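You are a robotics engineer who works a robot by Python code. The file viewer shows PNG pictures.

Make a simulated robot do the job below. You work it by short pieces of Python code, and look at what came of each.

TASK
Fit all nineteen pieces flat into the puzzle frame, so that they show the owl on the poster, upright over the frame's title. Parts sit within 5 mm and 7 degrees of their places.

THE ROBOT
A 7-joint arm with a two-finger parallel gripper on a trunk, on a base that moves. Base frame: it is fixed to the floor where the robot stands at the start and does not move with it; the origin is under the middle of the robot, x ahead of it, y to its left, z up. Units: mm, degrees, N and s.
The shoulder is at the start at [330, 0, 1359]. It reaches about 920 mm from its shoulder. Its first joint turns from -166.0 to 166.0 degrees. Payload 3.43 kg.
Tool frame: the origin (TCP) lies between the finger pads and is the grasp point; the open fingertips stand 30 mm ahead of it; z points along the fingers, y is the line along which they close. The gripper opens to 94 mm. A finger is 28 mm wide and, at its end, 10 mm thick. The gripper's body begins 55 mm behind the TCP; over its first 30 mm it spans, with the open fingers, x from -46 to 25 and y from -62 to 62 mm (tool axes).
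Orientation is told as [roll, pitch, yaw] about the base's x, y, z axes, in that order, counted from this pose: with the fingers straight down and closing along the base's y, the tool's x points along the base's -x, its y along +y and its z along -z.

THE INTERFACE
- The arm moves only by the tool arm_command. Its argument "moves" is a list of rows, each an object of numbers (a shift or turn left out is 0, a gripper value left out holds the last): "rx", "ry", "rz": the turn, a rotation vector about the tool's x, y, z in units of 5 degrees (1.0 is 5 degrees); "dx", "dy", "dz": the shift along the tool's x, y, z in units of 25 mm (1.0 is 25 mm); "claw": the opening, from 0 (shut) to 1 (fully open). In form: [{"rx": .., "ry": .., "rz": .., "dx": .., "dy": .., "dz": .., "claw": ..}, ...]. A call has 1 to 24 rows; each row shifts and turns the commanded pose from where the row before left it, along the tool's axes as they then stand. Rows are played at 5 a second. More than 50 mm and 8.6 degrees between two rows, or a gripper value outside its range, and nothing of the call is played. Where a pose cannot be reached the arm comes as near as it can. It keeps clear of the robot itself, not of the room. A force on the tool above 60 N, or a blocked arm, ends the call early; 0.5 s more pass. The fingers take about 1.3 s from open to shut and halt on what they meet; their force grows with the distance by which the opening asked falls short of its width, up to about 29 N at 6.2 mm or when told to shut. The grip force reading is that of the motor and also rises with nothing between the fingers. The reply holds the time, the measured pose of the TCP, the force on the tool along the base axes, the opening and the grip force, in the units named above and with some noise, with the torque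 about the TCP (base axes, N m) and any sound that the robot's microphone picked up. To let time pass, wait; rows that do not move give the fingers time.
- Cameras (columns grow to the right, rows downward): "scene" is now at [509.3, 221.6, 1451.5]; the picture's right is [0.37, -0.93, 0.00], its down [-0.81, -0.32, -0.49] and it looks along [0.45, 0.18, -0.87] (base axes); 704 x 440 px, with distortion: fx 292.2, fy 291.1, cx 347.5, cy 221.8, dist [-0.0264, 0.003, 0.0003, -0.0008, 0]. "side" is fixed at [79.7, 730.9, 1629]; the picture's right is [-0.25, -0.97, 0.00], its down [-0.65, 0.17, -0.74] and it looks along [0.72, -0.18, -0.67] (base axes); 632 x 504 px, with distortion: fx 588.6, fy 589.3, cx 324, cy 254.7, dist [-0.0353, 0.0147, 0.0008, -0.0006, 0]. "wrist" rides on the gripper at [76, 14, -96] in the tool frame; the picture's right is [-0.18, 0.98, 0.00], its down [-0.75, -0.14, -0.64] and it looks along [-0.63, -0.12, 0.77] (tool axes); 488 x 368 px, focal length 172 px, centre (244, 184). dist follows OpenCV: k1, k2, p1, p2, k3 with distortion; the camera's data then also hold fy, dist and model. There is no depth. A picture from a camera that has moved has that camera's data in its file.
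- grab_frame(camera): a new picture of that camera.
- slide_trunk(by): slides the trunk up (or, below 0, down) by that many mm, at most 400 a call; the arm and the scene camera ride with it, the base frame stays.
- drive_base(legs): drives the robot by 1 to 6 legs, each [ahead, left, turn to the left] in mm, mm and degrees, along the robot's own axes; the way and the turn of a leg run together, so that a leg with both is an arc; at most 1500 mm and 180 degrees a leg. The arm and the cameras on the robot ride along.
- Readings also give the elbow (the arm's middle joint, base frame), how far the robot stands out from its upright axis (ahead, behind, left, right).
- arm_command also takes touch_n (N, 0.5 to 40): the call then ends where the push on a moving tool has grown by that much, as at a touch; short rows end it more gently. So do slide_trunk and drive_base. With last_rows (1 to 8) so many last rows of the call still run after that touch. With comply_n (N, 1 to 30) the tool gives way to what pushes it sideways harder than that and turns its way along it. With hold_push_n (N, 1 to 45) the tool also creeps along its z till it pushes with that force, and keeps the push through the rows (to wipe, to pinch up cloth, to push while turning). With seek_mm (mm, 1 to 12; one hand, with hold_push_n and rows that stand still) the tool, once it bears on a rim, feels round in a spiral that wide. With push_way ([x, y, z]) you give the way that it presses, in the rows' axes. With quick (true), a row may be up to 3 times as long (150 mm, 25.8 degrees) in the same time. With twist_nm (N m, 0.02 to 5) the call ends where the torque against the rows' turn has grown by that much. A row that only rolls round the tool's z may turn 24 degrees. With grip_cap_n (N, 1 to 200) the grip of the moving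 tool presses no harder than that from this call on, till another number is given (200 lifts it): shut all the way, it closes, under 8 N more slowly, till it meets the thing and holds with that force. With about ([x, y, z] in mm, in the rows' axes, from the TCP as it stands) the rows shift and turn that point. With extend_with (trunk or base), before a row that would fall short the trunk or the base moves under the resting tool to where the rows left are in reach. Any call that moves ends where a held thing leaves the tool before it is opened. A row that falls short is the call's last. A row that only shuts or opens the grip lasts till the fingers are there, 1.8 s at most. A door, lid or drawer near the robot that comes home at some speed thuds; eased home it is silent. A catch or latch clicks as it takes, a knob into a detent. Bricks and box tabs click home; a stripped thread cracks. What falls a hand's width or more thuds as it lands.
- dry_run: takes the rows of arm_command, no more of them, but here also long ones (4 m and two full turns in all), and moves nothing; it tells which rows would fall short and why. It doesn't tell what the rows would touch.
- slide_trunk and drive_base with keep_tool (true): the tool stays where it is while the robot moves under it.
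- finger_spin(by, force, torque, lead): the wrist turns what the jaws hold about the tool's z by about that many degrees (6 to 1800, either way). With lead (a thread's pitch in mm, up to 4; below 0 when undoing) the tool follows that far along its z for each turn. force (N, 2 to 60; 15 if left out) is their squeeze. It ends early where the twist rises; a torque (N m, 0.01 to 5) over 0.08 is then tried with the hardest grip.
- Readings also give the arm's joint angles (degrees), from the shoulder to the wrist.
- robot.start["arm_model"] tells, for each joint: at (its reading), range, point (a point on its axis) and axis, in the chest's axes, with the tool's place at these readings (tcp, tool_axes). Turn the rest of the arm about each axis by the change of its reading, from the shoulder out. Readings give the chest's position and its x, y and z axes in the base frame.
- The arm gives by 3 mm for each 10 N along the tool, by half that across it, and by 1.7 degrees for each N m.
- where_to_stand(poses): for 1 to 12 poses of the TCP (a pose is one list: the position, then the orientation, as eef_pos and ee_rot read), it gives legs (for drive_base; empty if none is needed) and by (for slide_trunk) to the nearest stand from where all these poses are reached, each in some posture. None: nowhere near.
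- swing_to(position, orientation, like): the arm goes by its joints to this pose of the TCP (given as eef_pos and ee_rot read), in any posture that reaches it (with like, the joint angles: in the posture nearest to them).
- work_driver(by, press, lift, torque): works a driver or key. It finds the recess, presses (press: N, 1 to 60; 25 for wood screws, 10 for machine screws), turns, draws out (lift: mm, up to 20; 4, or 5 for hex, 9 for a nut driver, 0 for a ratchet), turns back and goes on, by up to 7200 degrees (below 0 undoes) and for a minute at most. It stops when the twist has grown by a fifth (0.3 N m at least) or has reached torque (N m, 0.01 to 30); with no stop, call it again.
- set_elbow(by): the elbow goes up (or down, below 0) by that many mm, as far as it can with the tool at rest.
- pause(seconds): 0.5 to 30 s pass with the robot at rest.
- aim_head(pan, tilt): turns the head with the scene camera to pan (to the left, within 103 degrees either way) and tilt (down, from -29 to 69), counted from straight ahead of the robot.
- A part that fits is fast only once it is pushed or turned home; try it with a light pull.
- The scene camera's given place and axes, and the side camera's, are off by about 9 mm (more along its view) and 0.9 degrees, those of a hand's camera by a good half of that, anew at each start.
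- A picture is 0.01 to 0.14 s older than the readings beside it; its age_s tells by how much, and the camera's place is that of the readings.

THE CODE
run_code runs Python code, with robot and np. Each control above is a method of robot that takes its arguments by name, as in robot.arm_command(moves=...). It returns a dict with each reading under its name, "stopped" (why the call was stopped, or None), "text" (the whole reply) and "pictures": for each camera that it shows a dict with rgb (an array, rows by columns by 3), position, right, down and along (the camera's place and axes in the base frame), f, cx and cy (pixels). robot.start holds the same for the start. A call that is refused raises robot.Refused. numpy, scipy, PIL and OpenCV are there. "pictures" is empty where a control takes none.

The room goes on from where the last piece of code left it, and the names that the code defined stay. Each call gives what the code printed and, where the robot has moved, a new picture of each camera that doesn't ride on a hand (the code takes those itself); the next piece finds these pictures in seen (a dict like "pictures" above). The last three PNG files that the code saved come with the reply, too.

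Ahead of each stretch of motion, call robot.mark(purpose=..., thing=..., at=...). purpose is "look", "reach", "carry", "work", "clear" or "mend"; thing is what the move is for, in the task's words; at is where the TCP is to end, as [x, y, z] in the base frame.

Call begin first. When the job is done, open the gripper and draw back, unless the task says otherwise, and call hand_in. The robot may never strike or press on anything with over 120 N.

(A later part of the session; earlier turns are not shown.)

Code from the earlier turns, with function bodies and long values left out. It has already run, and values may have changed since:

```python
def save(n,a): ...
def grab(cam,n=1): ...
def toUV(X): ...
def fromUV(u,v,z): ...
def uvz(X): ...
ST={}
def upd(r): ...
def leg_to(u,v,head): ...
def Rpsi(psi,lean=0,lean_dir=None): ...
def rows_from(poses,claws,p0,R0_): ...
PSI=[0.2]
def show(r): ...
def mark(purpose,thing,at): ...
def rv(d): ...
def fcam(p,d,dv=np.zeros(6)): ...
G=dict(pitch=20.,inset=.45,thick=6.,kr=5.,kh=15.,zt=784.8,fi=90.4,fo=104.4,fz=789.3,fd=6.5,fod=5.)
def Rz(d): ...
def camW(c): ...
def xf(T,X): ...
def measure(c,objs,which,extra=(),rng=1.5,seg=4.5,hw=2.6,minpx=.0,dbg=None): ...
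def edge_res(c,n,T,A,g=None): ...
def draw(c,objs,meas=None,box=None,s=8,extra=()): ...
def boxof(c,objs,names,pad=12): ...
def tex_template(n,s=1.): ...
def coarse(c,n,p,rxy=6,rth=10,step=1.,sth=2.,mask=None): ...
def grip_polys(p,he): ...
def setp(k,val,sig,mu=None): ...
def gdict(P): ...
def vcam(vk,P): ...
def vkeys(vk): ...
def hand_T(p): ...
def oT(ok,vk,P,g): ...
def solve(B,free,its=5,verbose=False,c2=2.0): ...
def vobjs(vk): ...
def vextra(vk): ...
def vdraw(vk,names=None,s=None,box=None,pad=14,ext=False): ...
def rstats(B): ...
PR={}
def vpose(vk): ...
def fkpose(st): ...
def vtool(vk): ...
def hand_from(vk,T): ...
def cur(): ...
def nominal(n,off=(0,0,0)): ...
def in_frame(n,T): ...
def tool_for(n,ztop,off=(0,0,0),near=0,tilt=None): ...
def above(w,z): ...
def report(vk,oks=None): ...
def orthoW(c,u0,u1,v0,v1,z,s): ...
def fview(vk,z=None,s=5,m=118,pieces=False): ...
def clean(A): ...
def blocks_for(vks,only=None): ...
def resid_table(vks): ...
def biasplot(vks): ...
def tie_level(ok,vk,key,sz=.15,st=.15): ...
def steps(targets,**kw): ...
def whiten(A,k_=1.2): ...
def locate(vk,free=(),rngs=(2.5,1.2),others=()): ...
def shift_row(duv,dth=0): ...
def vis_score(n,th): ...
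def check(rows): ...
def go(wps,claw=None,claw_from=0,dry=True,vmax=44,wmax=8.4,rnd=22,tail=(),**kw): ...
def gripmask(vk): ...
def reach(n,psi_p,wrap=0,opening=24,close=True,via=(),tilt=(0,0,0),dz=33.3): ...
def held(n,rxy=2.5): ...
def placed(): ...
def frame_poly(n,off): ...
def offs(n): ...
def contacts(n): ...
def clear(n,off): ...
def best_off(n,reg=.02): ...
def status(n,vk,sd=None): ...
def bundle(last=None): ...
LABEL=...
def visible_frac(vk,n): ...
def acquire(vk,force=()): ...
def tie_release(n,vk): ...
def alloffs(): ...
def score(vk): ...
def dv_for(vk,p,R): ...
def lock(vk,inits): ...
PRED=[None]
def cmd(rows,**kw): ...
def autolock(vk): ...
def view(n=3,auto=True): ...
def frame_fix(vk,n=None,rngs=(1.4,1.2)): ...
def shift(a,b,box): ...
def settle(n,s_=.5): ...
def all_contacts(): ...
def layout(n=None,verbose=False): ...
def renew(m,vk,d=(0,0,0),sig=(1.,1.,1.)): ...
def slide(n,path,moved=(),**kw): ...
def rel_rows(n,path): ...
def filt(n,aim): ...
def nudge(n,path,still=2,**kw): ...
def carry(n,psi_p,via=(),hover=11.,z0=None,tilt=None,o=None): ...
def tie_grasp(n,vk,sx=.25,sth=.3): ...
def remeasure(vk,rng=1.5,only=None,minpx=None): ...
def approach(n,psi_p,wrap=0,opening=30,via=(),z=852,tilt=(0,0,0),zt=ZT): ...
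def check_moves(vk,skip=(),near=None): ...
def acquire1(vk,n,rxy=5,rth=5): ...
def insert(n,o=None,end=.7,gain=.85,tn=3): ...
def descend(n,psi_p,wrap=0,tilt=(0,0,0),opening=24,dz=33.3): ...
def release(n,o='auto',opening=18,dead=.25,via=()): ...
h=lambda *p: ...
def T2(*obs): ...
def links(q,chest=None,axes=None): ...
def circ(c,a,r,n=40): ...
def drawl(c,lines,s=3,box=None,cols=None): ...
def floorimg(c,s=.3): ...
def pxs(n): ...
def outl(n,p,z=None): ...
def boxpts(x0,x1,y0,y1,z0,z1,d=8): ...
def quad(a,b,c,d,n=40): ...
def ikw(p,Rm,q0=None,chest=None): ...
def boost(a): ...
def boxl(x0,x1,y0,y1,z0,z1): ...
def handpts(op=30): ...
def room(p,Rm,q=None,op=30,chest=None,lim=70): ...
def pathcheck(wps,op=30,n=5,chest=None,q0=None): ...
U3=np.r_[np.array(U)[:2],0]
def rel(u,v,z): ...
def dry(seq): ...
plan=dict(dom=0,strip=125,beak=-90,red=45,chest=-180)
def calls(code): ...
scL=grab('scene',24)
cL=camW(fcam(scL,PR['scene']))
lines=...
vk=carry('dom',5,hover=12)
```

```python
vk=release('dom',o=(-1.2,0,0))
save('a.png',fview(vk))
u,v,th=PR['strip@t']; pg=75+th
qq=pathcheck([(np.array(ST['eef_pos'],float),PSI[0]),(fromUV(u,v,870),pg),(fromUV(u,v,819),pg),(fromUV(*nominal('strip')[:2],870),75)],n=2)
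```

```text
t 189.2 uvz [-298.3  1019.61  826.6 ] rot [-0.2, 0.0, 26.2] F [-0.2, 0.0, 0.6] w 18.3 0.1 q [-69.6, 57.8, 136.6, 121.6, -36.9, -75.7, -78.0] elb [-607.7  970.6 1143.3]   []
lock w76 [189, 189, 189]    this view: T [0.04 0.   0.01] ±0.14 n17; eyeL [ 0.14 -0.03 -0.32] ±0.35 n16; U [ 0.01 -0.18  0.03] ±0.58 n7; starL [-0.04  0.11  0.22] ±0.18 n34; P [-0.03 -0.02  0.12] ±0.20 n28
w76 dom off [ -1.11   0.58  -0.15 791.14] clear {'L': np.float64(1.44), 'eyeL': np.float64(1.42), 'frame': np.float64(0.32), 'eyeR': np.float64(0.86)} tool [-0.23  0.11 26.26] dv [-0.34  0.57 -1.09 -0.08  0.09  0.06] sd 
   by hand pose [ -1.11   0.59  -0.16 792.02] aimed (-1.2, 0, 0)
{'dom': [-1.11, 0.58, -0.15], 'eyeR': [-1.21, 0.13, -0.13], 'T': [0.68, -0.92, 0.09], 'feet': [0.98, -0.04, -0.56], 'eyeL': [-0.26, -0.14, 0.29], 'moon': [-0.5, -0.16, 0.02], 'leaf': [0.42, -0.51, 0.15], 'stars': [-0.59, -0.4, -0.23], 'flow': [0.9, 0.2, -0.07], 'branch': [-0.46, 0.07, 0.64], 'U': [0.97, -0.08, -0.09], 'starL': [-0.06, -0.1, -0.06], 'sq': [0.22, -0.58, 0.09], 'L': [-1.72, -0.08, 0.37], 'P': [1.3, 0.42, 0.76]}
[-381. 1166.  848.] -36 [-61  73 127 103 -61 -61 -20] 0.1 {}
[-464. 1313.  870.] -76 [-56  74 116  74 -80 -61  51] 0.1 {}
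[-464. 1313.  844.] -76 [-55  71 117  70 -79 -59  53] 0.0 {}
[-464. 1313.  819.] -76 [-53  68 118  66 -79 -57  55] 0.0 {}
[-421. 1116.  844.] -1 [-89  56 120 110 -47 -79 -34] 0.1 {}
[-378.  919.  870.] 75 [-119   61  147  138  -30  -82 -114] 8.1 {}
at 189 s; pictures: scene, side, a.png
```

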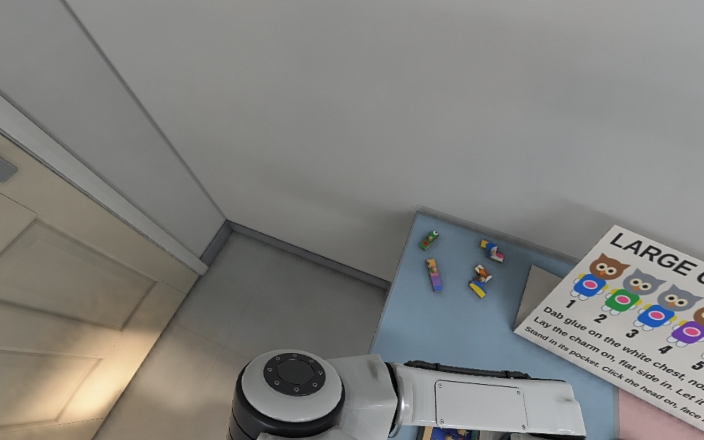

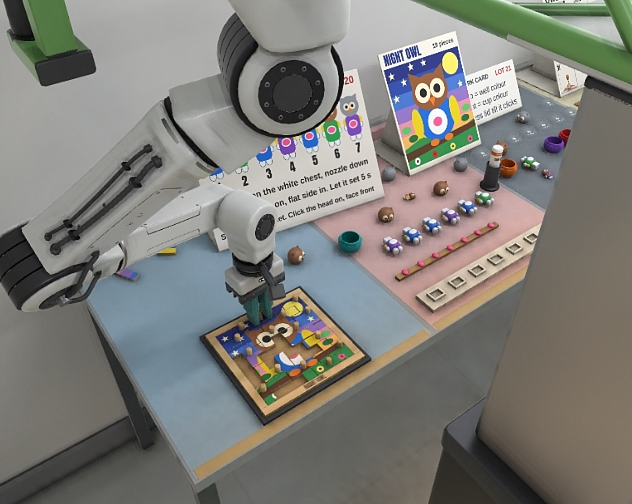

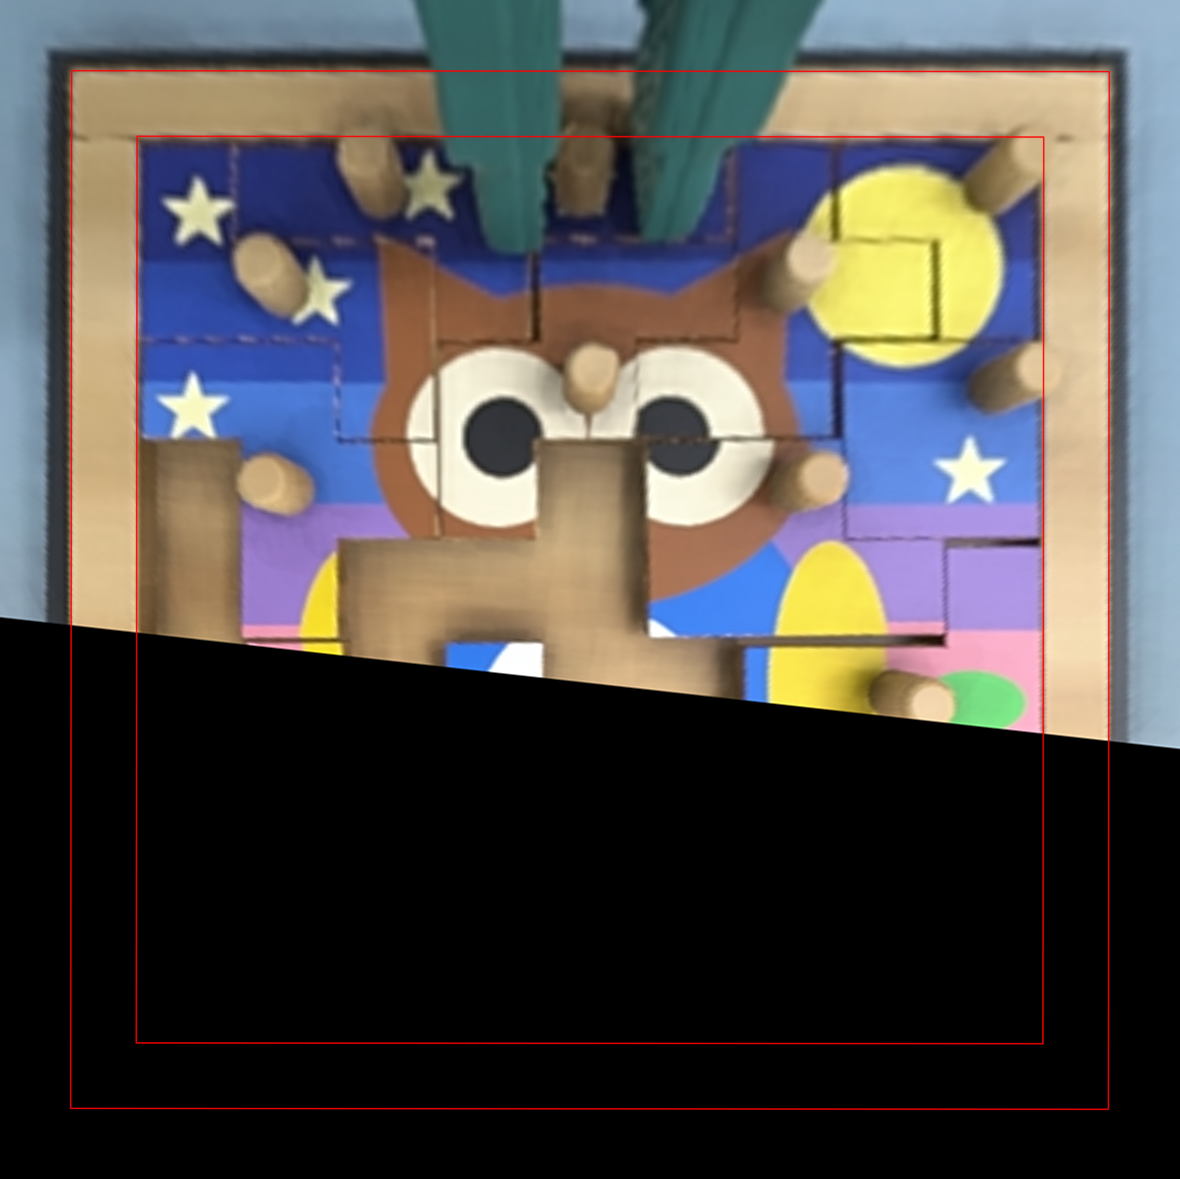

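```python
print(uvz(ST['chest position']),ST['trunk travel left (down, up)'])
def dry2(wps,**kw):
    poses,(p0,Rc),_=plan(wps,44,8.4); poses=poses[::max(1,int(np.ceil(len(poses)/22)))]+poses[-1:]
    return robot.dry_run(moves=rows_from(poses,[None]*len(poses),p0,Rc))
p0,_=cur()
for n,pp in(('strip',75),('red',45),('beak',-90),('chest',-180)):
    f=nominal(n); r=dry2([(np.r_[p0[:2],870],PSI[0]),(fromUV(f[0],f[1],870),pp),(fromUV(f[0],f[1],825),pp)])
    print(n,np.round(f[:2]-uvz(ST['chest position'])[:2]),{k:v for k,v in r.items() if k not in('pictures',)})
    q=np.array(ST['joint angles'],float)
    for s in np.linspace(0,1,12)[1:]:
        q,res=ikw(p0*(1-s)+s*fromUV(f[0],f[1],830),Rpsi(PSI[0]*(1-s)+s*pp),q)
    print('   my ik',np.round(q),round(res,1))
```

```text
[-338.8  841.1 1361.7] [-556.0, 54.0]
strip [-39.  78.] {'stopped': None, 'text': 'would fall short: row 10, 11, 12, 13 (row 10: joint 3 at its end (1 is at the shoulder); short by 14.0 mm and 7.0 degrees; another posture of the arm reaches the last pose; with extend_with the robot looks for a place from which the rows are in reach)', 'would fall short': 'row 10, 11, 12, 13 (row 10: joint 3 at its end (1 is at the shoulder); short by 14.0 mm and 7.0 degrees; another posture of the arm reaches the last pose; with extend_with the robot looks for a place from which the rows are in reach)'}
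   my ik [-119.   59.  147.  130.  -30.  -79. -111.] 21.9
red [ 1. 18.] {'stopped': None, 'text': 'would fall short: row 5, 6, 7, 8, 9 (row 5: joint 3 at its end (1 is at the shoulder); short by 6.0 mm and 1.0 degrees; another posture of the arm reaches the last pose; with extend_with the robot looks for a place from which the rows are in reach)', 'would fall short': 'row 5, 6, 7, 8, 9 (row 5: joint 3 at its end (1 is at the shoulder); short by 6.0 mm and 1.0 degrees; another posture of the arm reaches the last pose; with extend_with the robot looks for a place from which the rows are in reach)'}
   my ik [ -89.   59.  147.  133.  -34.  -83. -111.] 78.9
beak [21. 98.] {'stopped': None, 'text': 'would fall short: row 14, 15, 16 (row 14: joint 3 at its end (1 is at the shoulder); short by 10.0 mm and 4.0 degrees; another posture of the arm reaches the last pose; with extend_with the robot looks for a place from which the rows are in reach)', 'would fall short': 'row 14, 15, 16 (row 14: joint 3 at its end (1 is at the shoulder); short by 10.0 mm and 4.0 degrees; another posture of the arm reaches the last pose; with extend_with the robot looks for a place from which the rows are in reach)'}
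   my ik [-80.  58. 147. 130. -29. -78.  16.] 11.3
chest [61. 78.] {'stopped': None, 'text': 'would fall short: row 13, 14 (row 13: joint 3 at its end (1 is at the shoulder); short by 30.0 mm and 8.0 degrees; another posture of the arm reaches the last pose; with extend_with the robot looks for a place from which the rows are in reach)', 'would fall short': 'row 13, 14 (row 13: joint 3 at its end (1 is at the shoulder); short by 30.0 mm and 8.0 degrees; another posture of the arm reaches the last pose; with extend_with the robot looks for a place from which the rows are in reach)'}
   my ik [-54.  58. 147. 130. -29. -78.  80.] 12.3
at 189 s; pictures: scene, side
```

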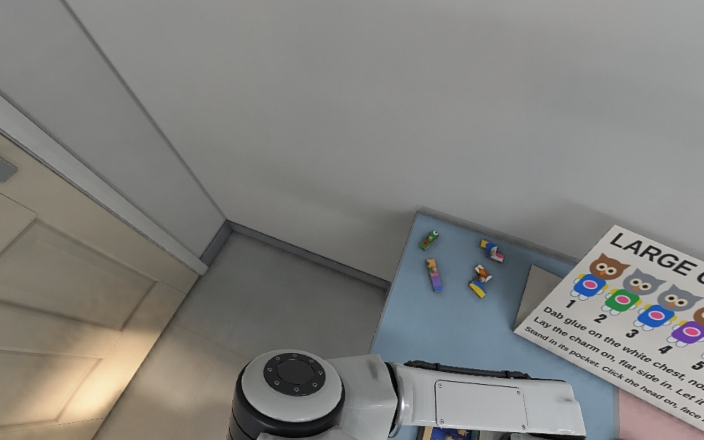

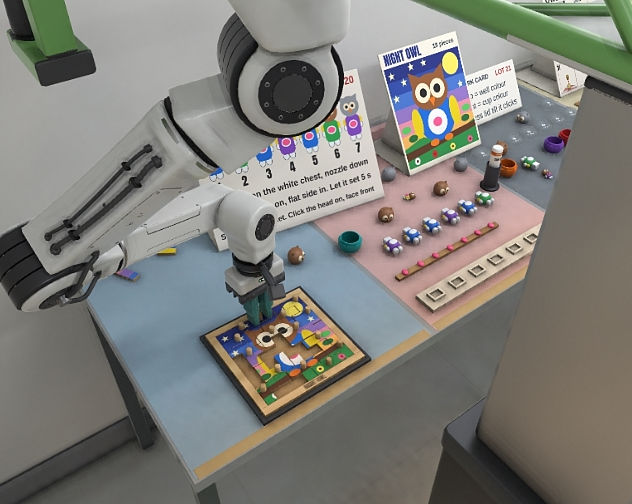

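```python
shN=uvz(ST['chest position'])
def rel(u,v,z,sh): return fromUV(u-sh[0]+shN[0],v-sh[1]+shN[1],z-sh[2]+shN[2])
PSIP=dict(strip=75,beak=-90,red=45,chest=-180)
def test(sh,lean=dict(chest=6,red=3),dr=True,verbose=True):
    ch=fromUV(*sh); ok=True
    for n,pp in PSIP.items():
        u,v,th=PR[n+'@t']; pg=(pp+th+180)%360-180; f=nominal(n); tl=U3*lean.get(n,0); Rg=rv(tl)@Rpsi(pg); g_=fromUV(u,v,G['zt']+3.8)-Rg[:,2]*30
        tp=Rz(-th)@tl; Rp=rv(tp)@Rpsi(pp); f_=fromUV(f[0],f[1],G['zf']+3.8)-Rp[:,2]*30
        d0=np.degrees(np.arctan2(u-sh[0],v-sh[1]))
        q,res=ikw(g_,Rg,np.array([-38+d0,66,108,55,-72,-62,-20-pg-d0]),ch); qg=q.copy(); rm=room(g_,Rg,q,24,ch,45)
        mx=np.zeros(3)
        for s in np.linspace(0,1,9)[1:]:
            q,r2=ikw((g_*(1-s)+f_*s)+[0,0,42],rv(tl*(1-s)+tp*s)@Rpsi(pg*(1-s)+pp*s),q,ch); mx=np.maximum(mx,[q[2],q[3],r2])
        q,r3=ikw(f_,Rp,q,ch); txt=''
        if dr:
            o=np.array(rel(0,0,0,sh)); r=dry2([(g_+o+[0,0,45],pg,tl),(g_+o,pg,tl),(g_+o+[0,0,45],pg,tl),(f_+o+[0,0,42],pp,tp),(f_+o,pp,tp)]); txt=r['text'][:150]
        print(' ',n,np.round(qg).astype(int),round(res,1),rm,'|',np.round(q).astype(int),round(r3,1),np.round(mx),np.round(links(q,ch)[0][3][0]),txt)
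for sh in[(-500,835,1320),(-520,800,1290),(-140,865,1290),(-150,820,1250)]:
    print(sh); test(sh)
```

```text
(-500, 835, 1320)
  strip [-40  67 110  75 -71 -67  33] 0.0 {} | [ -81   41  147  134  -21  -98 -151] 0.0 [146. 141.   0.] [-711.  891. 1018.] every row is in reach
  beak [-23  67 107  66 -74 -66 -17] 0.0 {} | [-16  62 130 124 -44 -78 -34] 0.0 [126. 130.   0.] [-558. 1148. 1126.] every row is in reach
  red [-35  67 104  59 -75 -64  39] 0.0 {'wall': (19, 'wrist')} | [ -62   34  147  132  -20 -104 -139] 0.0 [146. 139.   0.] [-651.  939.  996.] every row is in reach
  chest [-14  67 102  48 -75 -62 -36] 0.0 {'wall': (1, 'wrist'), 'big': (44, 'wrist')} | [  4  73 133 118 -56 -59  44] 0.0 [129. 124.   0.] [-446. 1180. 1190.] every row is in reach
(-520, 800, 1290)
  strip [-35  70 106  70 -75 -69  35] 0.0 {} | [ -71   38  134  134  -27 -104 -152] 0.0 [129. 140.   0.] [-707.  893.  982.] every row is in reach
  beak [-18  69 103  59 -78 -69 -13] 0.0 {} | [-14  67 124 123 -51 -77 -31] 0.0 [120. 128.   0.] [-570. 1131. 1126.] every row is in reach
  red [-29  69 101  52 -78 -66  42] 0.0 {'wall': (22, 'wrist')} | [ -44   37  130  132  -30 -107 -145] 0.0 [125. 137.   0.] [-640.  966.  979.] every row is in reach
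  chest [ -8  69  99  38 -80 -63 -30] 0.0 {'wall': (7, 'wrist')} | [  0  76 127 117 -63 -62  53] 0.0 [123. 122.   0.] [-488. 1153. 1176.] every row is in reach
(-140, 865, 1290)
  strip [-72  69 103  60 -78 -69  83] 0.0 {} | [-151   63  123  124  -49  -82  -59] 0.0 [118. 129.   0.] [-323.  600. 1103.] every row is in reach
  beak [-66  70 106  71 -75 -69  21] 0.0 {} | [-110   88  144  130  -47  -53   53] 0.0 [141. 136.   0.] [-496.  761. 1247.] every row is in reach
  red [-57  68  96  32 -84 -66  91] 0.1 {'wall': (39, 'body')} | [-155   74  134  131  -44  -72  -36] 0.0 [130. 137.   0.] [-313.  560. 1163.] every row is in reach
  chest [-56  69 102  58 -76 -63  -2] 0.0 {'wall': (28, 'body')} | [-104   85  147  133  -46  -60  135] 0.0 [147. 139.   0.] [-501.  797. 1228.] every row is in reach
(-150, 820, 1250)
  strip [-65  73 100  55 -81 -72  83] 0.0 {} | [-140   65  118  128  -54  -86  -71] 0.0 [113. 132.   0.] [-389.  591. 1078.] every row is in reach
  beak [-60  73 103  66 -79 -72  22] 0.0 {} | [-106   88  135  133  -54  -60   53] 0.0 [131. 138.   0.] [-512.  741. 1211.] every row is in reach
  red [-48  71  93  21 -87 -69  95] 0.2 {'wall': (39, 'body')} | [-145   74  129  137  -47  -79  -48] 0.0 [124. 142.   0.] [-378.  551. 1128.] every row is in reach
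  chest [-49  72  98  51 -80 -66   0] 0.0 {'wall': (28, 'body')} | [-85  94 145 136 -53 -54 119] 0.0 [142. 141.   0.] [-519.  871. 1246.] every row is in reach
at 189 s; pictures: scene, side
```

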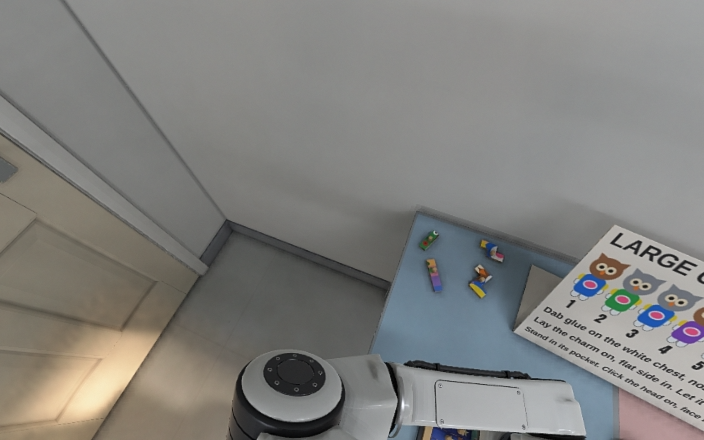

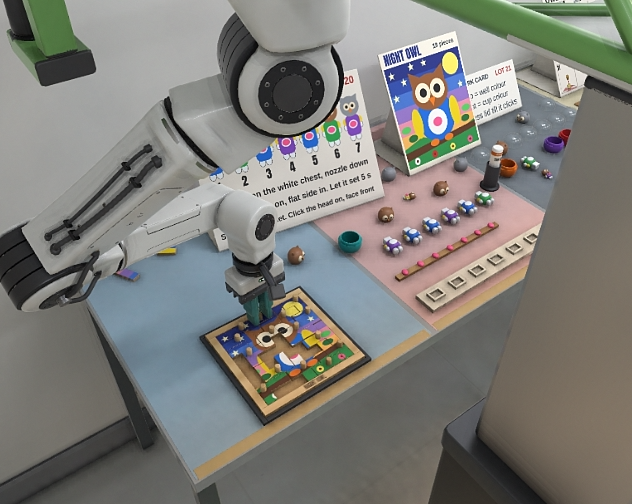

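```python
test((-140,855,1270),lean=dict(chest=0,red=0)); print()
reach('strip',75)
vk=held('strip')
save('a.png',vdraw(vk))
```

```text
strip [-71  71 102  60 -79 -70  83] 0.0 {} | [-148   64  120  126  -51  -83  -62] 0.0 [116. 130.   0.] [-340.  595. 1092.] every row is in reach
  beak [-65  72 105  71 -76 -70  21] 0.0 {} | [-110   89  141  132  -50  -56   55] 0.0 [137. 137.   0.] [-496.  748. 1235.] every row is in reach
  red [-52  70  95  26 -85 -70  94] 0.1 {'wall': (33, 'wrist')} | [-154   75  131  132  -50  -72  -35] 0.0 [126. 137.   0.] [-321.  551. 1152.] every row is in reach
  chest [-51  71 100  51 -81 -70   1] 0.0 {'wall': (18, 'body')} | [-104   89  147  139  -40  -57  130] 0.0 [147. 144.   0.] [-504.  783. 1233.] every row is in reach

16 rows t 193.3 uvz [-463.52 1311.86  819.4 ] rot [0.1, 0.5, -54.9] F [-0.3, 0.7, 0.2] w 8.9 29.1 q [-50.2, 73.6, 125.9, 66.9, -86.7, -51.3, 53.1] elb [-587.5 1087.9 1231.9]   []
lock w77 [16, 15, 15] w77 expected [ -1.02   0.01  33.16 -74.97   0.51  -0.12] coarse [ -2.74   1.23  33.39 -70.96] 
in hand [ -0.22  -0.22  33.16 -74.97   0.51  -0.14] sd [0.27 0.18 0.41 0.19 0.24 0.23] dv [ 0.12  1.59 -0.16  0.02 -0.02  0.04]
w77 strip@h 0:n4 +0.09±0.12 w0 | 1:n11 -0.02±0.18 w4 | 2:n3 +0.03±0.03 w-4 | 3:n3 +0.07±0.18 w-4
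at 193 s; pictures: scene, side, a.png
```

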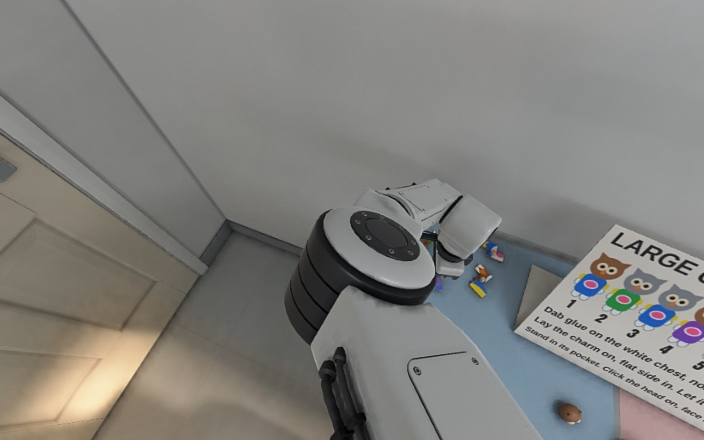

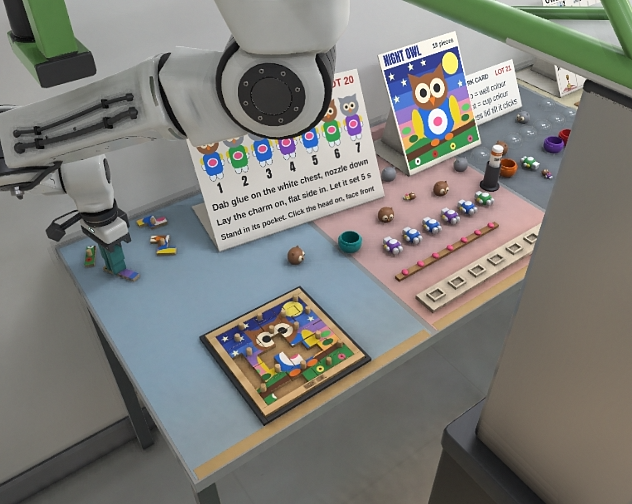

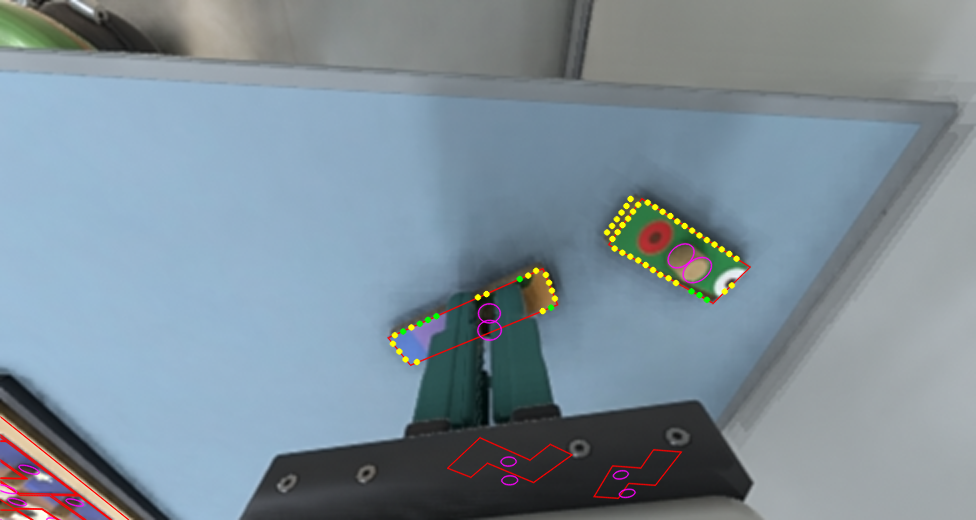

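```python
acquire1(vk,'red',rxy=3,rth=3)
shN=uvz(ST['chest position'])
def test(sh,lean={},dr=False):
    ch=fromUV(*sh)
    for n,pp in PSIP.items():
        u,v,th=PR[n+'@t']; pg=(pp+th+180)%360-180; f=nominal(n); tl=np.array(lean.get(n,(0,0,0)),float); Rg=rv(tl)@Rpsi(pg); g_=fromUV(u,v,G['zt']+3.8)-Rg[:,2]*30
        tp=Rz(-th)@tl; Rp=rv(tp)@Rpsi(pp); f_=fromUV(f[0],f[1],G['zf']+3.8)-Rp[:,2]*30
        d0=np.degrees(np.arctan2(u-sh[0],v-sh[1]))
        q,res=ikw(g_,Rg,np.array([-38+d0,66,108,55,-72,-62,-20-pg-d0]),ch); qg=q.copy(); rm=room(g_,Rg,q,24,ch,45); mx=np.zeros(3)
        for s in np.linspace(0,1,9)[1:]:
            q,r2=ikw((g_*(1-s)+f_*s)+[0,0,42],rv(tl*(1-s)+tp*s)@Rpsi(pg*(1-s)+pp*s),q,ch); mx=np.maximum(mx,[q[2],q[3],r2])
        q,r3=ikw(f_,Rp,q,ch)
        print(' ',n,np.round(qg).astype(int),round(res,1),rm,'|',np.round(q).astype(int),round(r3,1),np.round(mx),np.round(links(q,ch)[0][3][0]))
def leanY(psi,deg): return Rpsi(psi)[:,1]*deg
for sh in[(-125,850,1275),(-115,855,1275),(-120,840,1265)]:
    print(sh); test(sh,dict(red=leanY(-69,5),chest=U3*0))
print(uvz(rv(leanY(-69,5))@Rpsi(-69)[:,2]*-235+0))
```

```text
acquired red 35.39215487232169 [-493.5  1388.6  -114.05] {'red@t': array([0.84, 0.85, 0.22]), 'dv:w77': array([0.8 , 0.8 , 0.57, 0.13, 0.12, 0.13])} 38
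w77 red@t 0:n13 +0.04±0.12 w0 | 1:n6 -0.07±0.18 w4 | 1b:n5 +0.03±0.11 w4 | 2:n12 +0.03±0.23 w-2 | 3:n2 +0.05±0.14 w-6
(-125, 850, 1275)
  strip [-70  70 101  55 -80 -70  87] 0.0 {} | [-147   64  119  123  -52  -83  -61] 0.0 [114. 127.   0.] [-331.  597. 1095.]
  beak [-65  71 105  68 -77 -70  25] 0.0 {} | [-112   89  140  129  -52  -55   59] 0.0 [136. 134.   0.] [-478.  736. 1238.]
  red [-47  70  96  18 -83 -69  95] 0.2 {'wall': (26, 'wrist')} | [-148   75  129  127  -56  -75  -35] 0.0 [125. 132.   0.] [-339.  568. 1157.]
  chest [-50  70  99  46 -82 -70   5] 0.0 {'wall': (18, 'body')} | [-104   90  147  136  -42  -54  131] 0.0 [147. 142.   0.] [-491.  783. 1246.]
(-115, 855, 1275)
  strip [-70  70 101  55 -80 -70  88] 0.0 {} | [-147   64  118  121  -53  -82  -59] 0.0 [114. 126.   0.] [-319.  599. 1096.]
  beak [-66  71 105  68 -77 -70  26] 0.0 {} | [-114   89  139  128  -54  -54   63] 0.0 [136. 133.   0.] [-464.  728. 1240.]
  red [-48  70  95  17 -84 -69  97] 0.2 {'wall': (25, 'wrist')} | [-148   75  128  125  -57  -74  -33] 0.0 [124. 130.   0.] [-325.  570. 1159.]
  chest [-51  70  99  46 -81 -70   6] 0.0 {'wall': (18, 'body')} | [-106   91  147  135  -43  -52  135] 0.0 [147. 141.   0.] [-478.  775. 1252.]
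(-120, 840, 1265)
  strip [-68  71 101  53 -81 -71  88] 0.0 {} | [-144   65  117  123  -54  -83  -62] 0.0 [113. 127.   0.] [-340.  595. 1090.]
  beak [-64  72 104  66 -78 -71  26] 0.0 {} | [-112   89  137  129  -55  -57   62] 0.0 [133. 134.   0.] [-473.  724. 1229.]
  red [-42  71  93   8 -85 -69 101] 0.6 {'wall': (25, 'wrist')} | [-146   75  127  127  -58  -76  -36] 0.0 [123. 132.   0.] [-344.  565. 1150.]
  chest [-48  71  98  43 -82 -71   7] 0.0 {'wall': (18, 'body')} | [-99  93 147 136 -44 -51 128] 0.0 [147. 142.   0.] [-491.  802. 1256.]
[ 19.1   7.3 234.1]
at 193 s; pictures: none, as the robot has not moved
```

```python
tie_grasp('strip',vk)
shT=np.array([-135,860,1270.]); D_=shT-shN; print(D_)
tg=tool_for('strip',G['zf']+12,(0,0,0),75); a_=uvz(tg[0]); mark('carry','puzzle piece: '+LABEL['strip'],tool_for('strip',G['zf'],(0,0,0),75)[0]); p0,_=cur()
pre=fromUV(a_[0]-D_[0],a_[1]-D_[1],872-D_[2])
r=go([(np.r_[p0[:2],868],PSI[0]),(pre,tg[1],tg[2])])
x,y,hd=ST['robot x, y, heading']; b_=toUV([x,y,0]); leg=leg_to(b_[0]+D_[0],b_[1]+D_[1],hd); print(leg)
r=upd(robot.drive_base(legs=[leg])); show(r); print(r['robot x, y, heading'],uvz(r['chest position']))
assert not r['stopped']
dz_=float(np.clip(872-ST['eef_pos'][2],-100,0)); r=upd(robot.slide_trunk(by=dz_)); show(r); print(uvz(r['chest position']))
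PSI[0]=ST['ee_rot'][2]-21.6; PRED[0]=None
vk=view(5); check_moves(vk); frame_fix(vk,'strip'); status('strip',vk)
save('a.png',vdraw(vk))
```

```text
[204.1  18.5 -89.9]
22 rows t 198.1 uvz [-582.41  900.75  960.3 ] rot [-0.1, 0.4, 96.4] F [0.5, -0.8, 0.0] w 8.9 29.0 q [-131.7, 88.9, 127.1, 128.9, -64.1, -62.7, -78.6] elb [-636.1  617.6 1332.9]   []
[18.143750303415885, -204.13197771277117, 0.0]
t 200.1 uvz [-378.6   915.68  960.9 ] rot [-0.1, 0.2, 96.7] F [-0.2, 0.0, -0.2] w 8.9 29.5 q [-131.7, 88.8, 127.0, 128.9, -64.1, -62.9, -79.0] elb [-430.5  635.1 1333.5]   []
[442.0, 319.8, 21.6] [-134.   859.5 1360.8]
t 201.8 uvz [-380.89  917.23  873.  ] rot [-0.1, 0.2, 96.7] F [0.0, -0.5, 0.1] w 8.9 28.6 q [-131.8, 88.6, 127.0, 128.7, -64.0, -63.0, -78.8] elb [-431.4  634.7 1244.2]   []
[-134.5  858.3 1272.9]
lock w78 [154, 153, 154]    this view: feet [-0.04 -0.01 -0.15] ±0.14 n20; eyeL [ 0.01 -0.15  0.34] ±0.47 n12; branch [ 0.01  0.21 -0.14] ±0.34 n14; U [ 0.   -0.01 -0.06] ±0.29 n24; starL [ 0.17 -0.09 -0.19] ±0.48 n14; P [-0.22  0.16  0.8 ] ±0.41 n9
w78 strip off [ -2.18  -1.07   0.12 840.12] clear {'starL': np.float64(1.89), 'frame': np.float64(-1.37), 'U': np.float64(4.0), 'branch': np.float64(-0.33)} tool [-0.16  0.33 96.72] dv [ 0.67 -0.86  0.41 -0.12 -0.07  0.02] sd 
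   hand [ -0.21  -0.19  33.29 -75.04   0.47  -0.19]
at 202 s; pictures: scene, side, a.png
```

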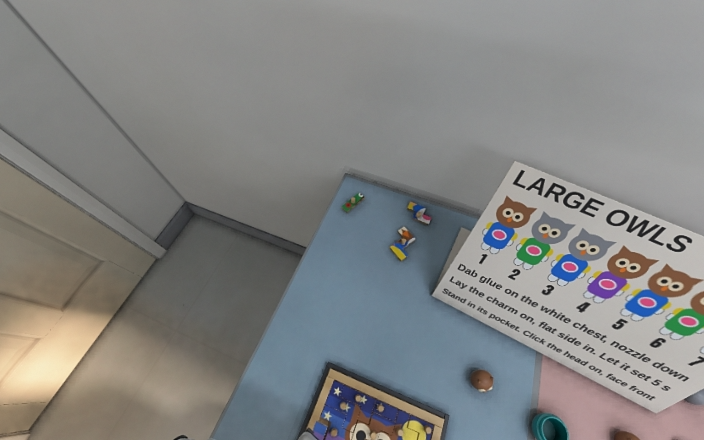

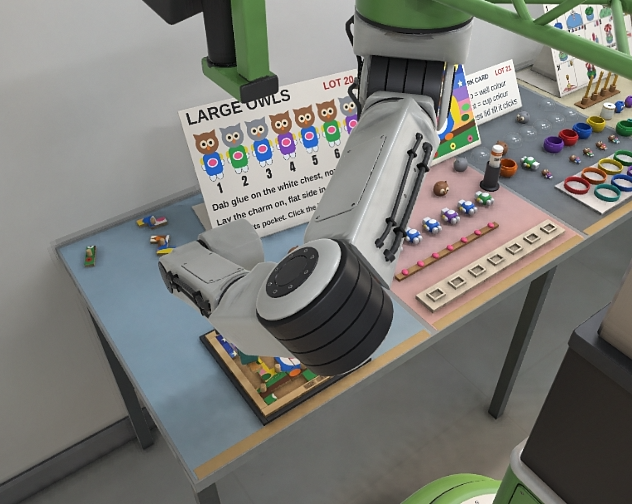

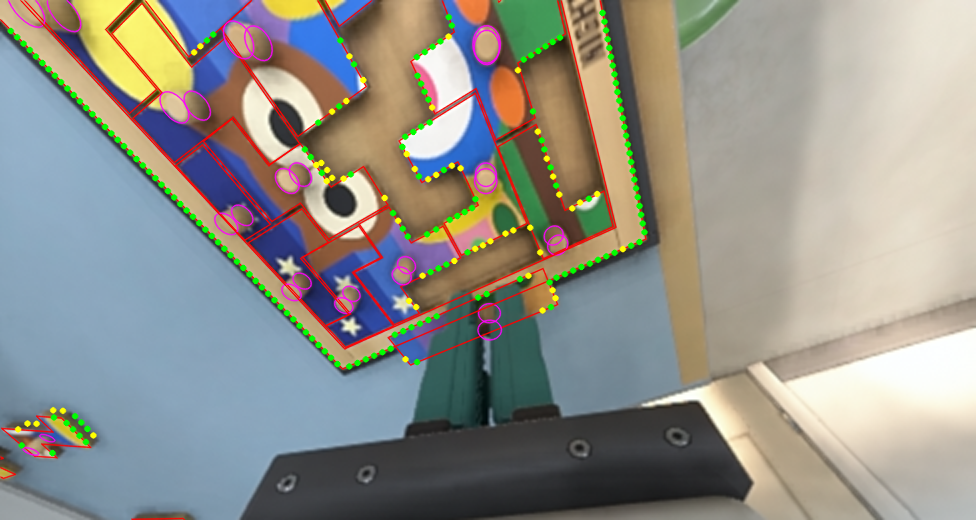

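```python
vk=carry('strip',75,z0=[],hover=12)
save('a.png',vdraw(vk))
```

```text
aim [0.15 0.01 0.24] {'starL': np.float64(0.72), 'frame': np.float64(0.87), 'U': np.float64(1.61), 'branch': np.float64(0.77)}
3 rows t 202.7 uvz [-375.09  918.58  836.3 ] rot [0.2, -0.1, 96.7] F [0.5, 0.6, -0.3] w 8.9 29.1 q [-130.9, 84.0, 130.4, 125.5, -58.7, -62.5, -79.8] elb [-431.2  640.  1212.2]   []
lock w79 [178, 178, 178]    this view: feet [-0.02 -0.03 -0.06] ±0.10 n28; eyeL [-0.06 -0.13  0.28] ±0.31 n21; branch [ 0.04  0.19 -0.38] ±0.25 n16; U [ 0.01 -0.01  0.08] ±0.29 n23; starL [ 0.33 -0.06 -0.22] ±0.50 n14; P [-0.22  0.11  0.4 ] ±0.24 n20
w79 strip off [  1.55  -0.19   0.1  802.3 ] clear {'starL': np.float64(-0.71), 'frame': np.float64(2.39), 'U': np.float64(0.28), 'branch': np.float64(0.54)} tool [ 0.15 -0.05 96.7 ] dv [-0.32  0.66 -0.7  -0.04 -0.06 -0.  ] sd 
   hand [ -0.24  -0.18  33.3  -75.05   0.46  -0.2 ]
at 203 s; pictures: scene, side, a.png
```

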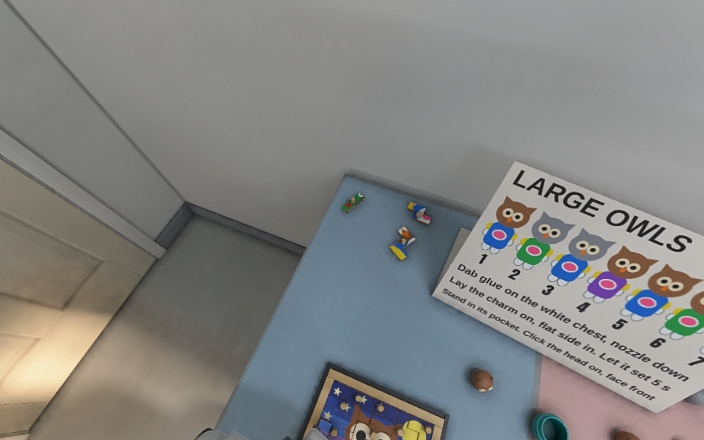

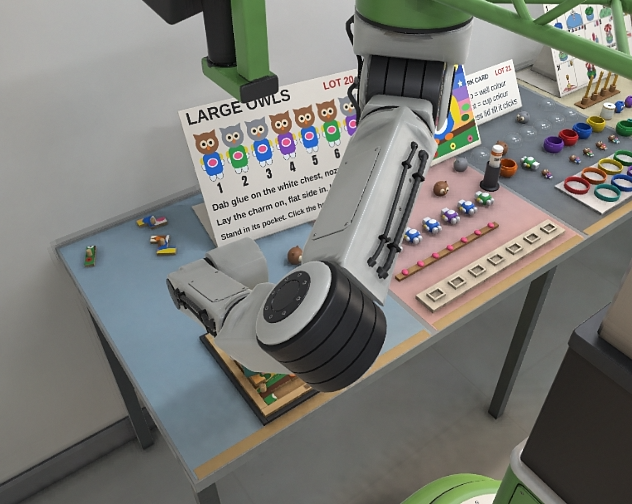

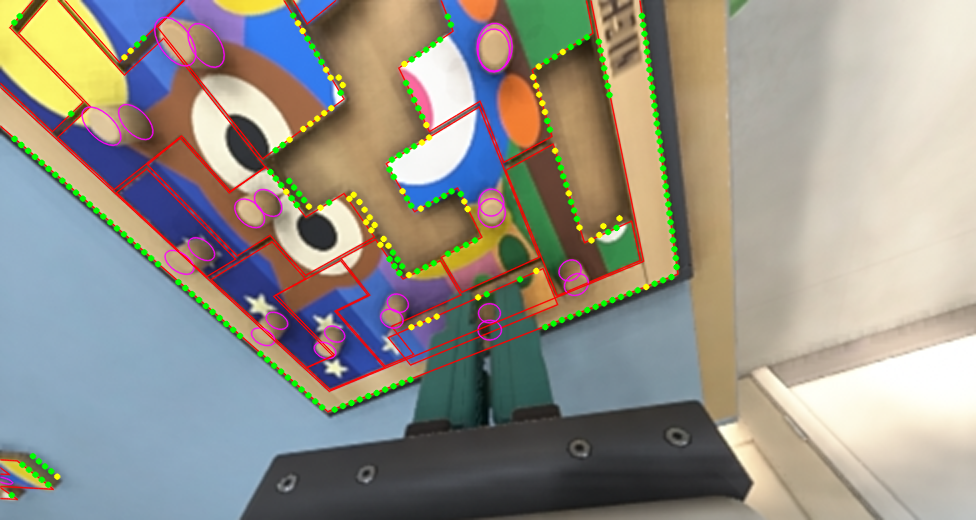

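```python
r=insert('strip',o=(0.05,0.03,0.1),gain=.9)
```

```text
aim [0.05 0.03 0.1 ] {'starL': np.float64(0.78), 'frame': np.float64(0.88), 'U': np.float64(1.78), 'branch': np.float64(0.75)}
t 204.8 uvz [-378.9   919.56  825.9 ] rot [0.2, 0.0, 96.6] F [0.8, -1.0, -0.3] w 8.9 29.0 q [-130.6, 82.9, 131.1, 123.8, -58.1, -61.9, -79.2] elb [-429.7  639.8 1204.1]   []
lock w80 [183, 181, 183]    this view: feet [-0.01 -0.   -0.  ] ±0.09 n30; eyeL [ 0.   -0.16  0.16] ±0.31 n25; branch [ 0.21  0.31 -0.53] ±0.24 n16; U [-0.04  0.08 -0.18] ±0.26 n25; starL [ 0.18 -0.06 -0.12] ±0.48 n13; P [-0.17  0.11  0.53] ±0.18 n22
w80 strip off [ -1.14   0.43   0.07 791.96] clear {'starL': np.float64(0.39), 'frame': np.float64(-0.28), 'U': np.float64(2.98), 'branch': np.float64(1.13)} tool [ 0.21 -0.05 96.67] dv [-0.19 -0.53 -0.64  0.04  0.01  0.07] sd 
   hand [ -0.27  -0.18  33.3  -75.05   0.45  -0.2 ]
   cmd [ -1.35   0.2    0.   -10.46] err [-1.34  0.42 -0.03  0.12] dq [ 0.3 -1.1  0.7 -1.7  0.6  0.6  0.6]
at 205 s; pictures: scene, side
```

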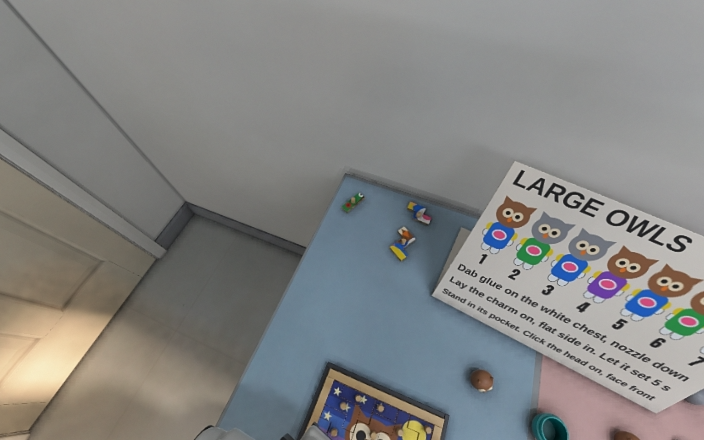

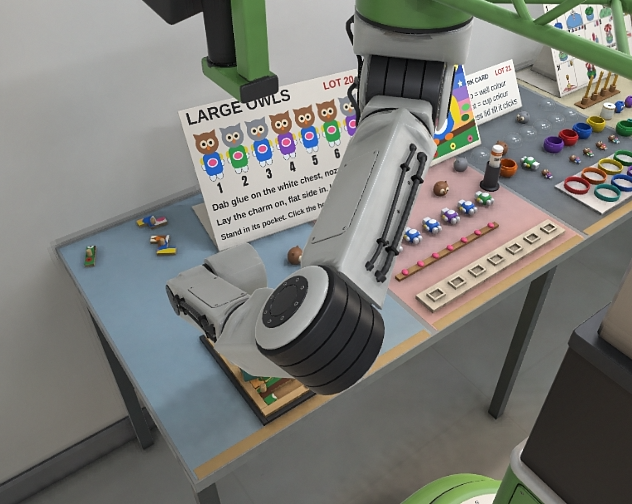

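```python
vk=release('strip',o=(-0.5,0.25,0.05))
save('a.png',fview(vk))
u,v,th=PR['red@t']; pg=45+th; p0,_=cur()
qq=pathcheck([(np.r_[p0[:2],870],PSI[0]),(fromUV(u,v,870),pg),(fromUV(u,v,819),pg)],n=4)
print(dry2([(np.r_[p0[:2],870],PSI[0]),(fromUV(u,v,870),pg),(fromUV(u,v,819),pg),(fromUV(u,v,870),pg),(fromUV(*nominal('red')[:2],870),45),(fromUV(*nominal('red')[:2],824),45)])['text'])
```

```text
t 206.3 uvz [-377.05  918.5   824.3 ] rot [0.2, 0.0, 96.7] F [0.0, 1.3, 0.4] w 17.7 0.0 q [-130.7, 82.8, 131.2, 123.9, -57.8, -62.0, -79.4] elb [-429.7  639.8 1204.1]   []
lock w81 [187, 187, 187]    this view: feet [-0.02 -0.01 -0.02] ±0.10 n29; eyeL [-0.08 -0.11  0.07] ±0.25 n25; branch [ 0.09  0.05 -0.11] ±0.24 n18; U [ 0.01 -0.01  0.05] ±0.27 n22; starL [ 0.27 -0.05 -0.06] ±0.50 n14; P [-0.12  0.09  0.43] ±0.19 n25
w81 strip off [ -0.08  -0.05   0.12 791.14] clear {'starL': np.float64(0.86), 'frame': np.float64(0.74), 'U': np.float64(1.89), 'branch': np.float64(0.66)} tool [ 0.2  -0.07 96.73] dv [0.05 0.38 0.42 0.07 0.01 0.03] sd 
   by hand pose [ -0.07  -0.06   0.13 791.42] aimed (-0.5, 0.25, 0.05)
{'strip': [-0.08, -0.05, 0.12], 'dom': [-1.11, 0.58, -0.15], 'eyeR': [-1.21, 0.12, -0.13], 'T': [0.68, -0.92, 0.09], 'feet': [0.96, -0.04, -0.58], 'eyeL': [-0.26, -0.16, 0.31], 'moon': [-0.55, -0.16, -0.0], 'leaf': [0.42, -0.51, 0.15], 'stars': [-0.59, -0.4, -0.23], 'flow': [0.9, 0.2, -0.07], 'branch': [-0.4, 0.16, 0.46], 'U': [0.97, -0.08, -0.09], 'starL': [-0.06, -0.11, -0.07], 'sq': [0.26, -0.59, 0.06], 'L': [-1.72, -0.08, 0.37], 'P': [1.21, 0.41, 0.82]}
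[-406. 1036.  870.] 39 [-111   87  122  116  -71  -64  -50] 0.0 {}
[-435. 1154.  870.] 3 [-94  85 117  98 -80 -64 -11] 0.0 {}
[-464. 1271.  870.] -33 [-78  82 112  74 -87 -67  34] 0.1 {}
[-494. 1389.  870.] -69 [-57  77 105  36 -94 -71  89] 0.1 {'wall': (35, 'wrist')}
[-494. 1389.  857.] -69 [-56  76 105  34 -94 -70  90] 0.0 {'wall': (35, 'wrist')}
[-494. 1389.  844.] -69 [-55  74 105  31 -94 -69  91] 0.0 {'wall': (34, 'wrist')}
[-494. 1389.  832.] -69 [-54  73 105  29 -95 -68  93] 0.0 {'wall': (34, 'wrist')}
[-494. 1389.  819.] -69 [-52  72 105  25 -95 -67  94] 0.0 {'wall': (33, 'wrist')}
every row is in reach
at 206 s; pictures: scene, side, a.png
```

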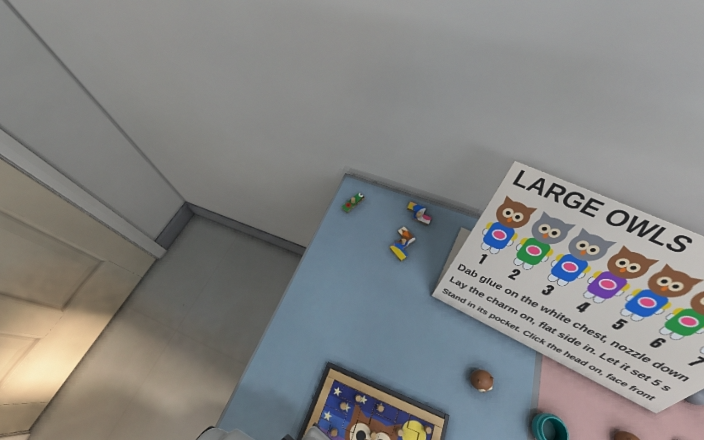

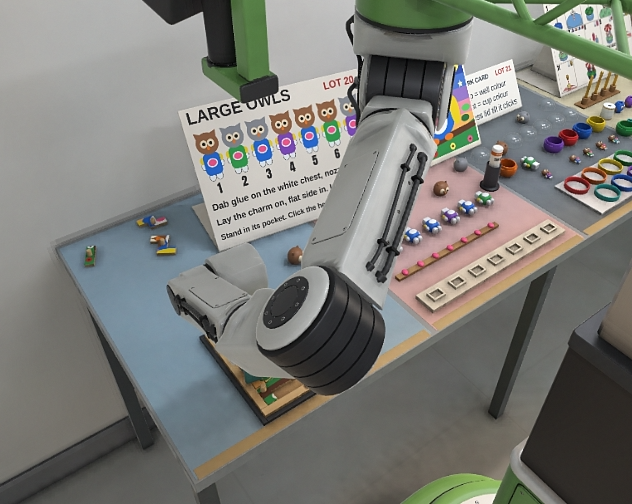

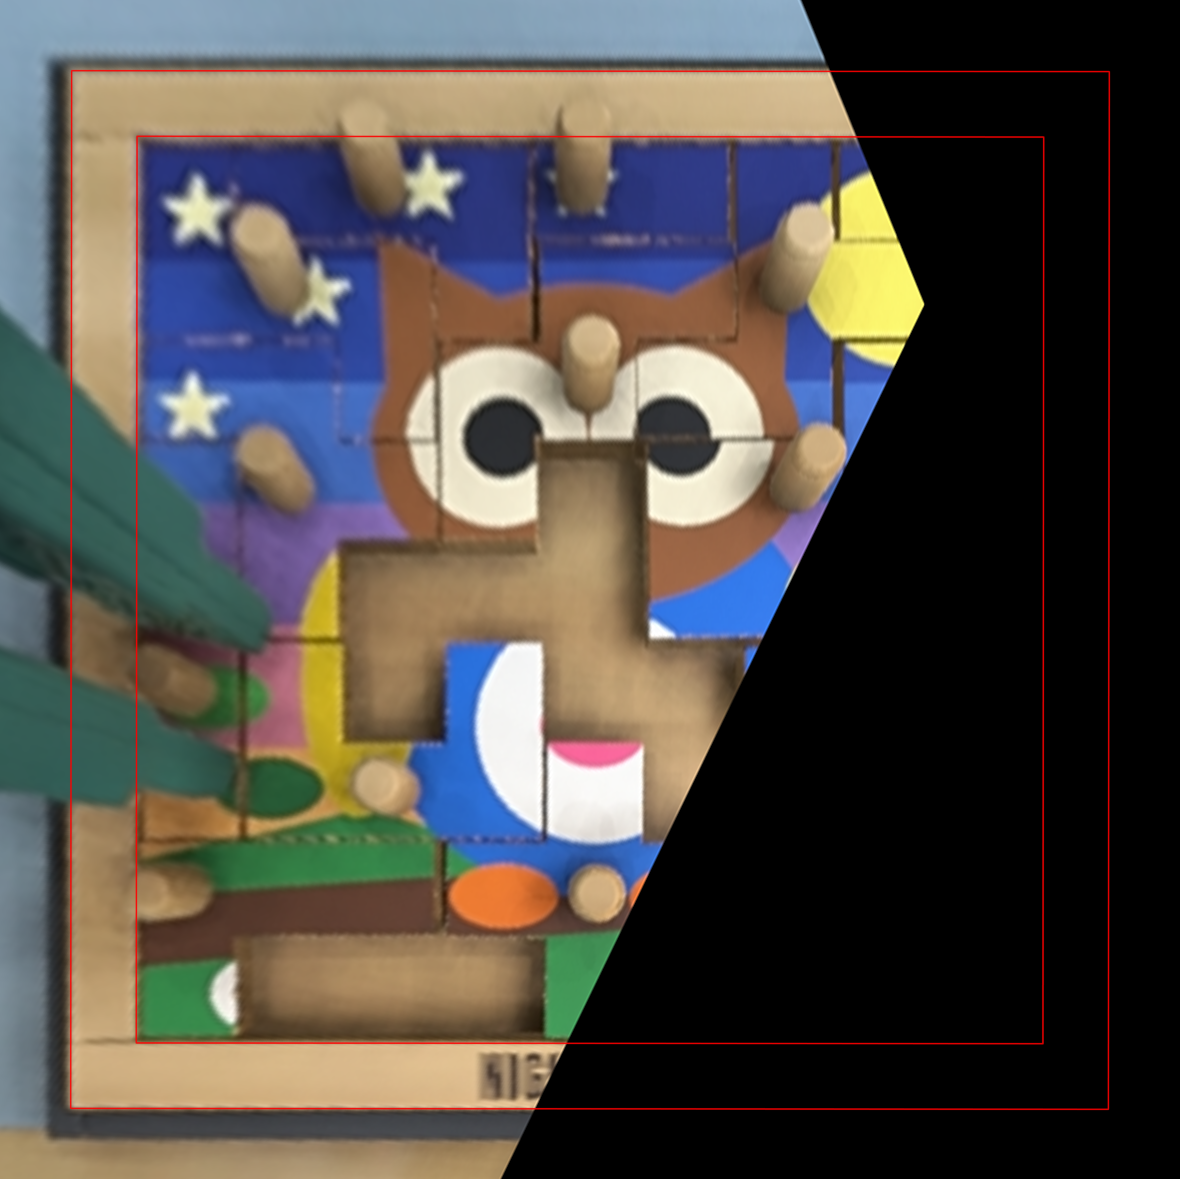

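```python
reach('red',45)
vk=held('red')
save('a.png',vdraw(vk,['red'],pad=40))
```

```text
23 rows t 211.8 uvz [-493.62 1388.52  821.6 ] rot [0.0, 0.1, -47.5] F [-0.3, -0.3, -0.2] w 9.1 29.1 q [-52.3, 71.3, 102.7, 25.6, -93.1, -67.8, 94.3] elb [-391.5 1100.8 1150.3]   []
lock w82 [0, 0, 0] w82 expected [ -0.2    0.03  35.43 -44.95   0.1    0.  ] coarse [ -1.03   0.51  35.52 -46.95] 
in hand [ -1.55  -0.33  35.42 -43.79   0.09   0.  ] sd [0.4  0.26 0.66 0.77 0.24 0.24] dv [ 0.   0.  -0.1 -0.  -0.  -0. ]
w82 red@h 0:n4 -0.05±0.08 w3 | 1:n4 +0.05±0.15 w1 | 2:n2 -0.06±0.01 w-4
at 212 s; pictures: scene, side, a.png
```

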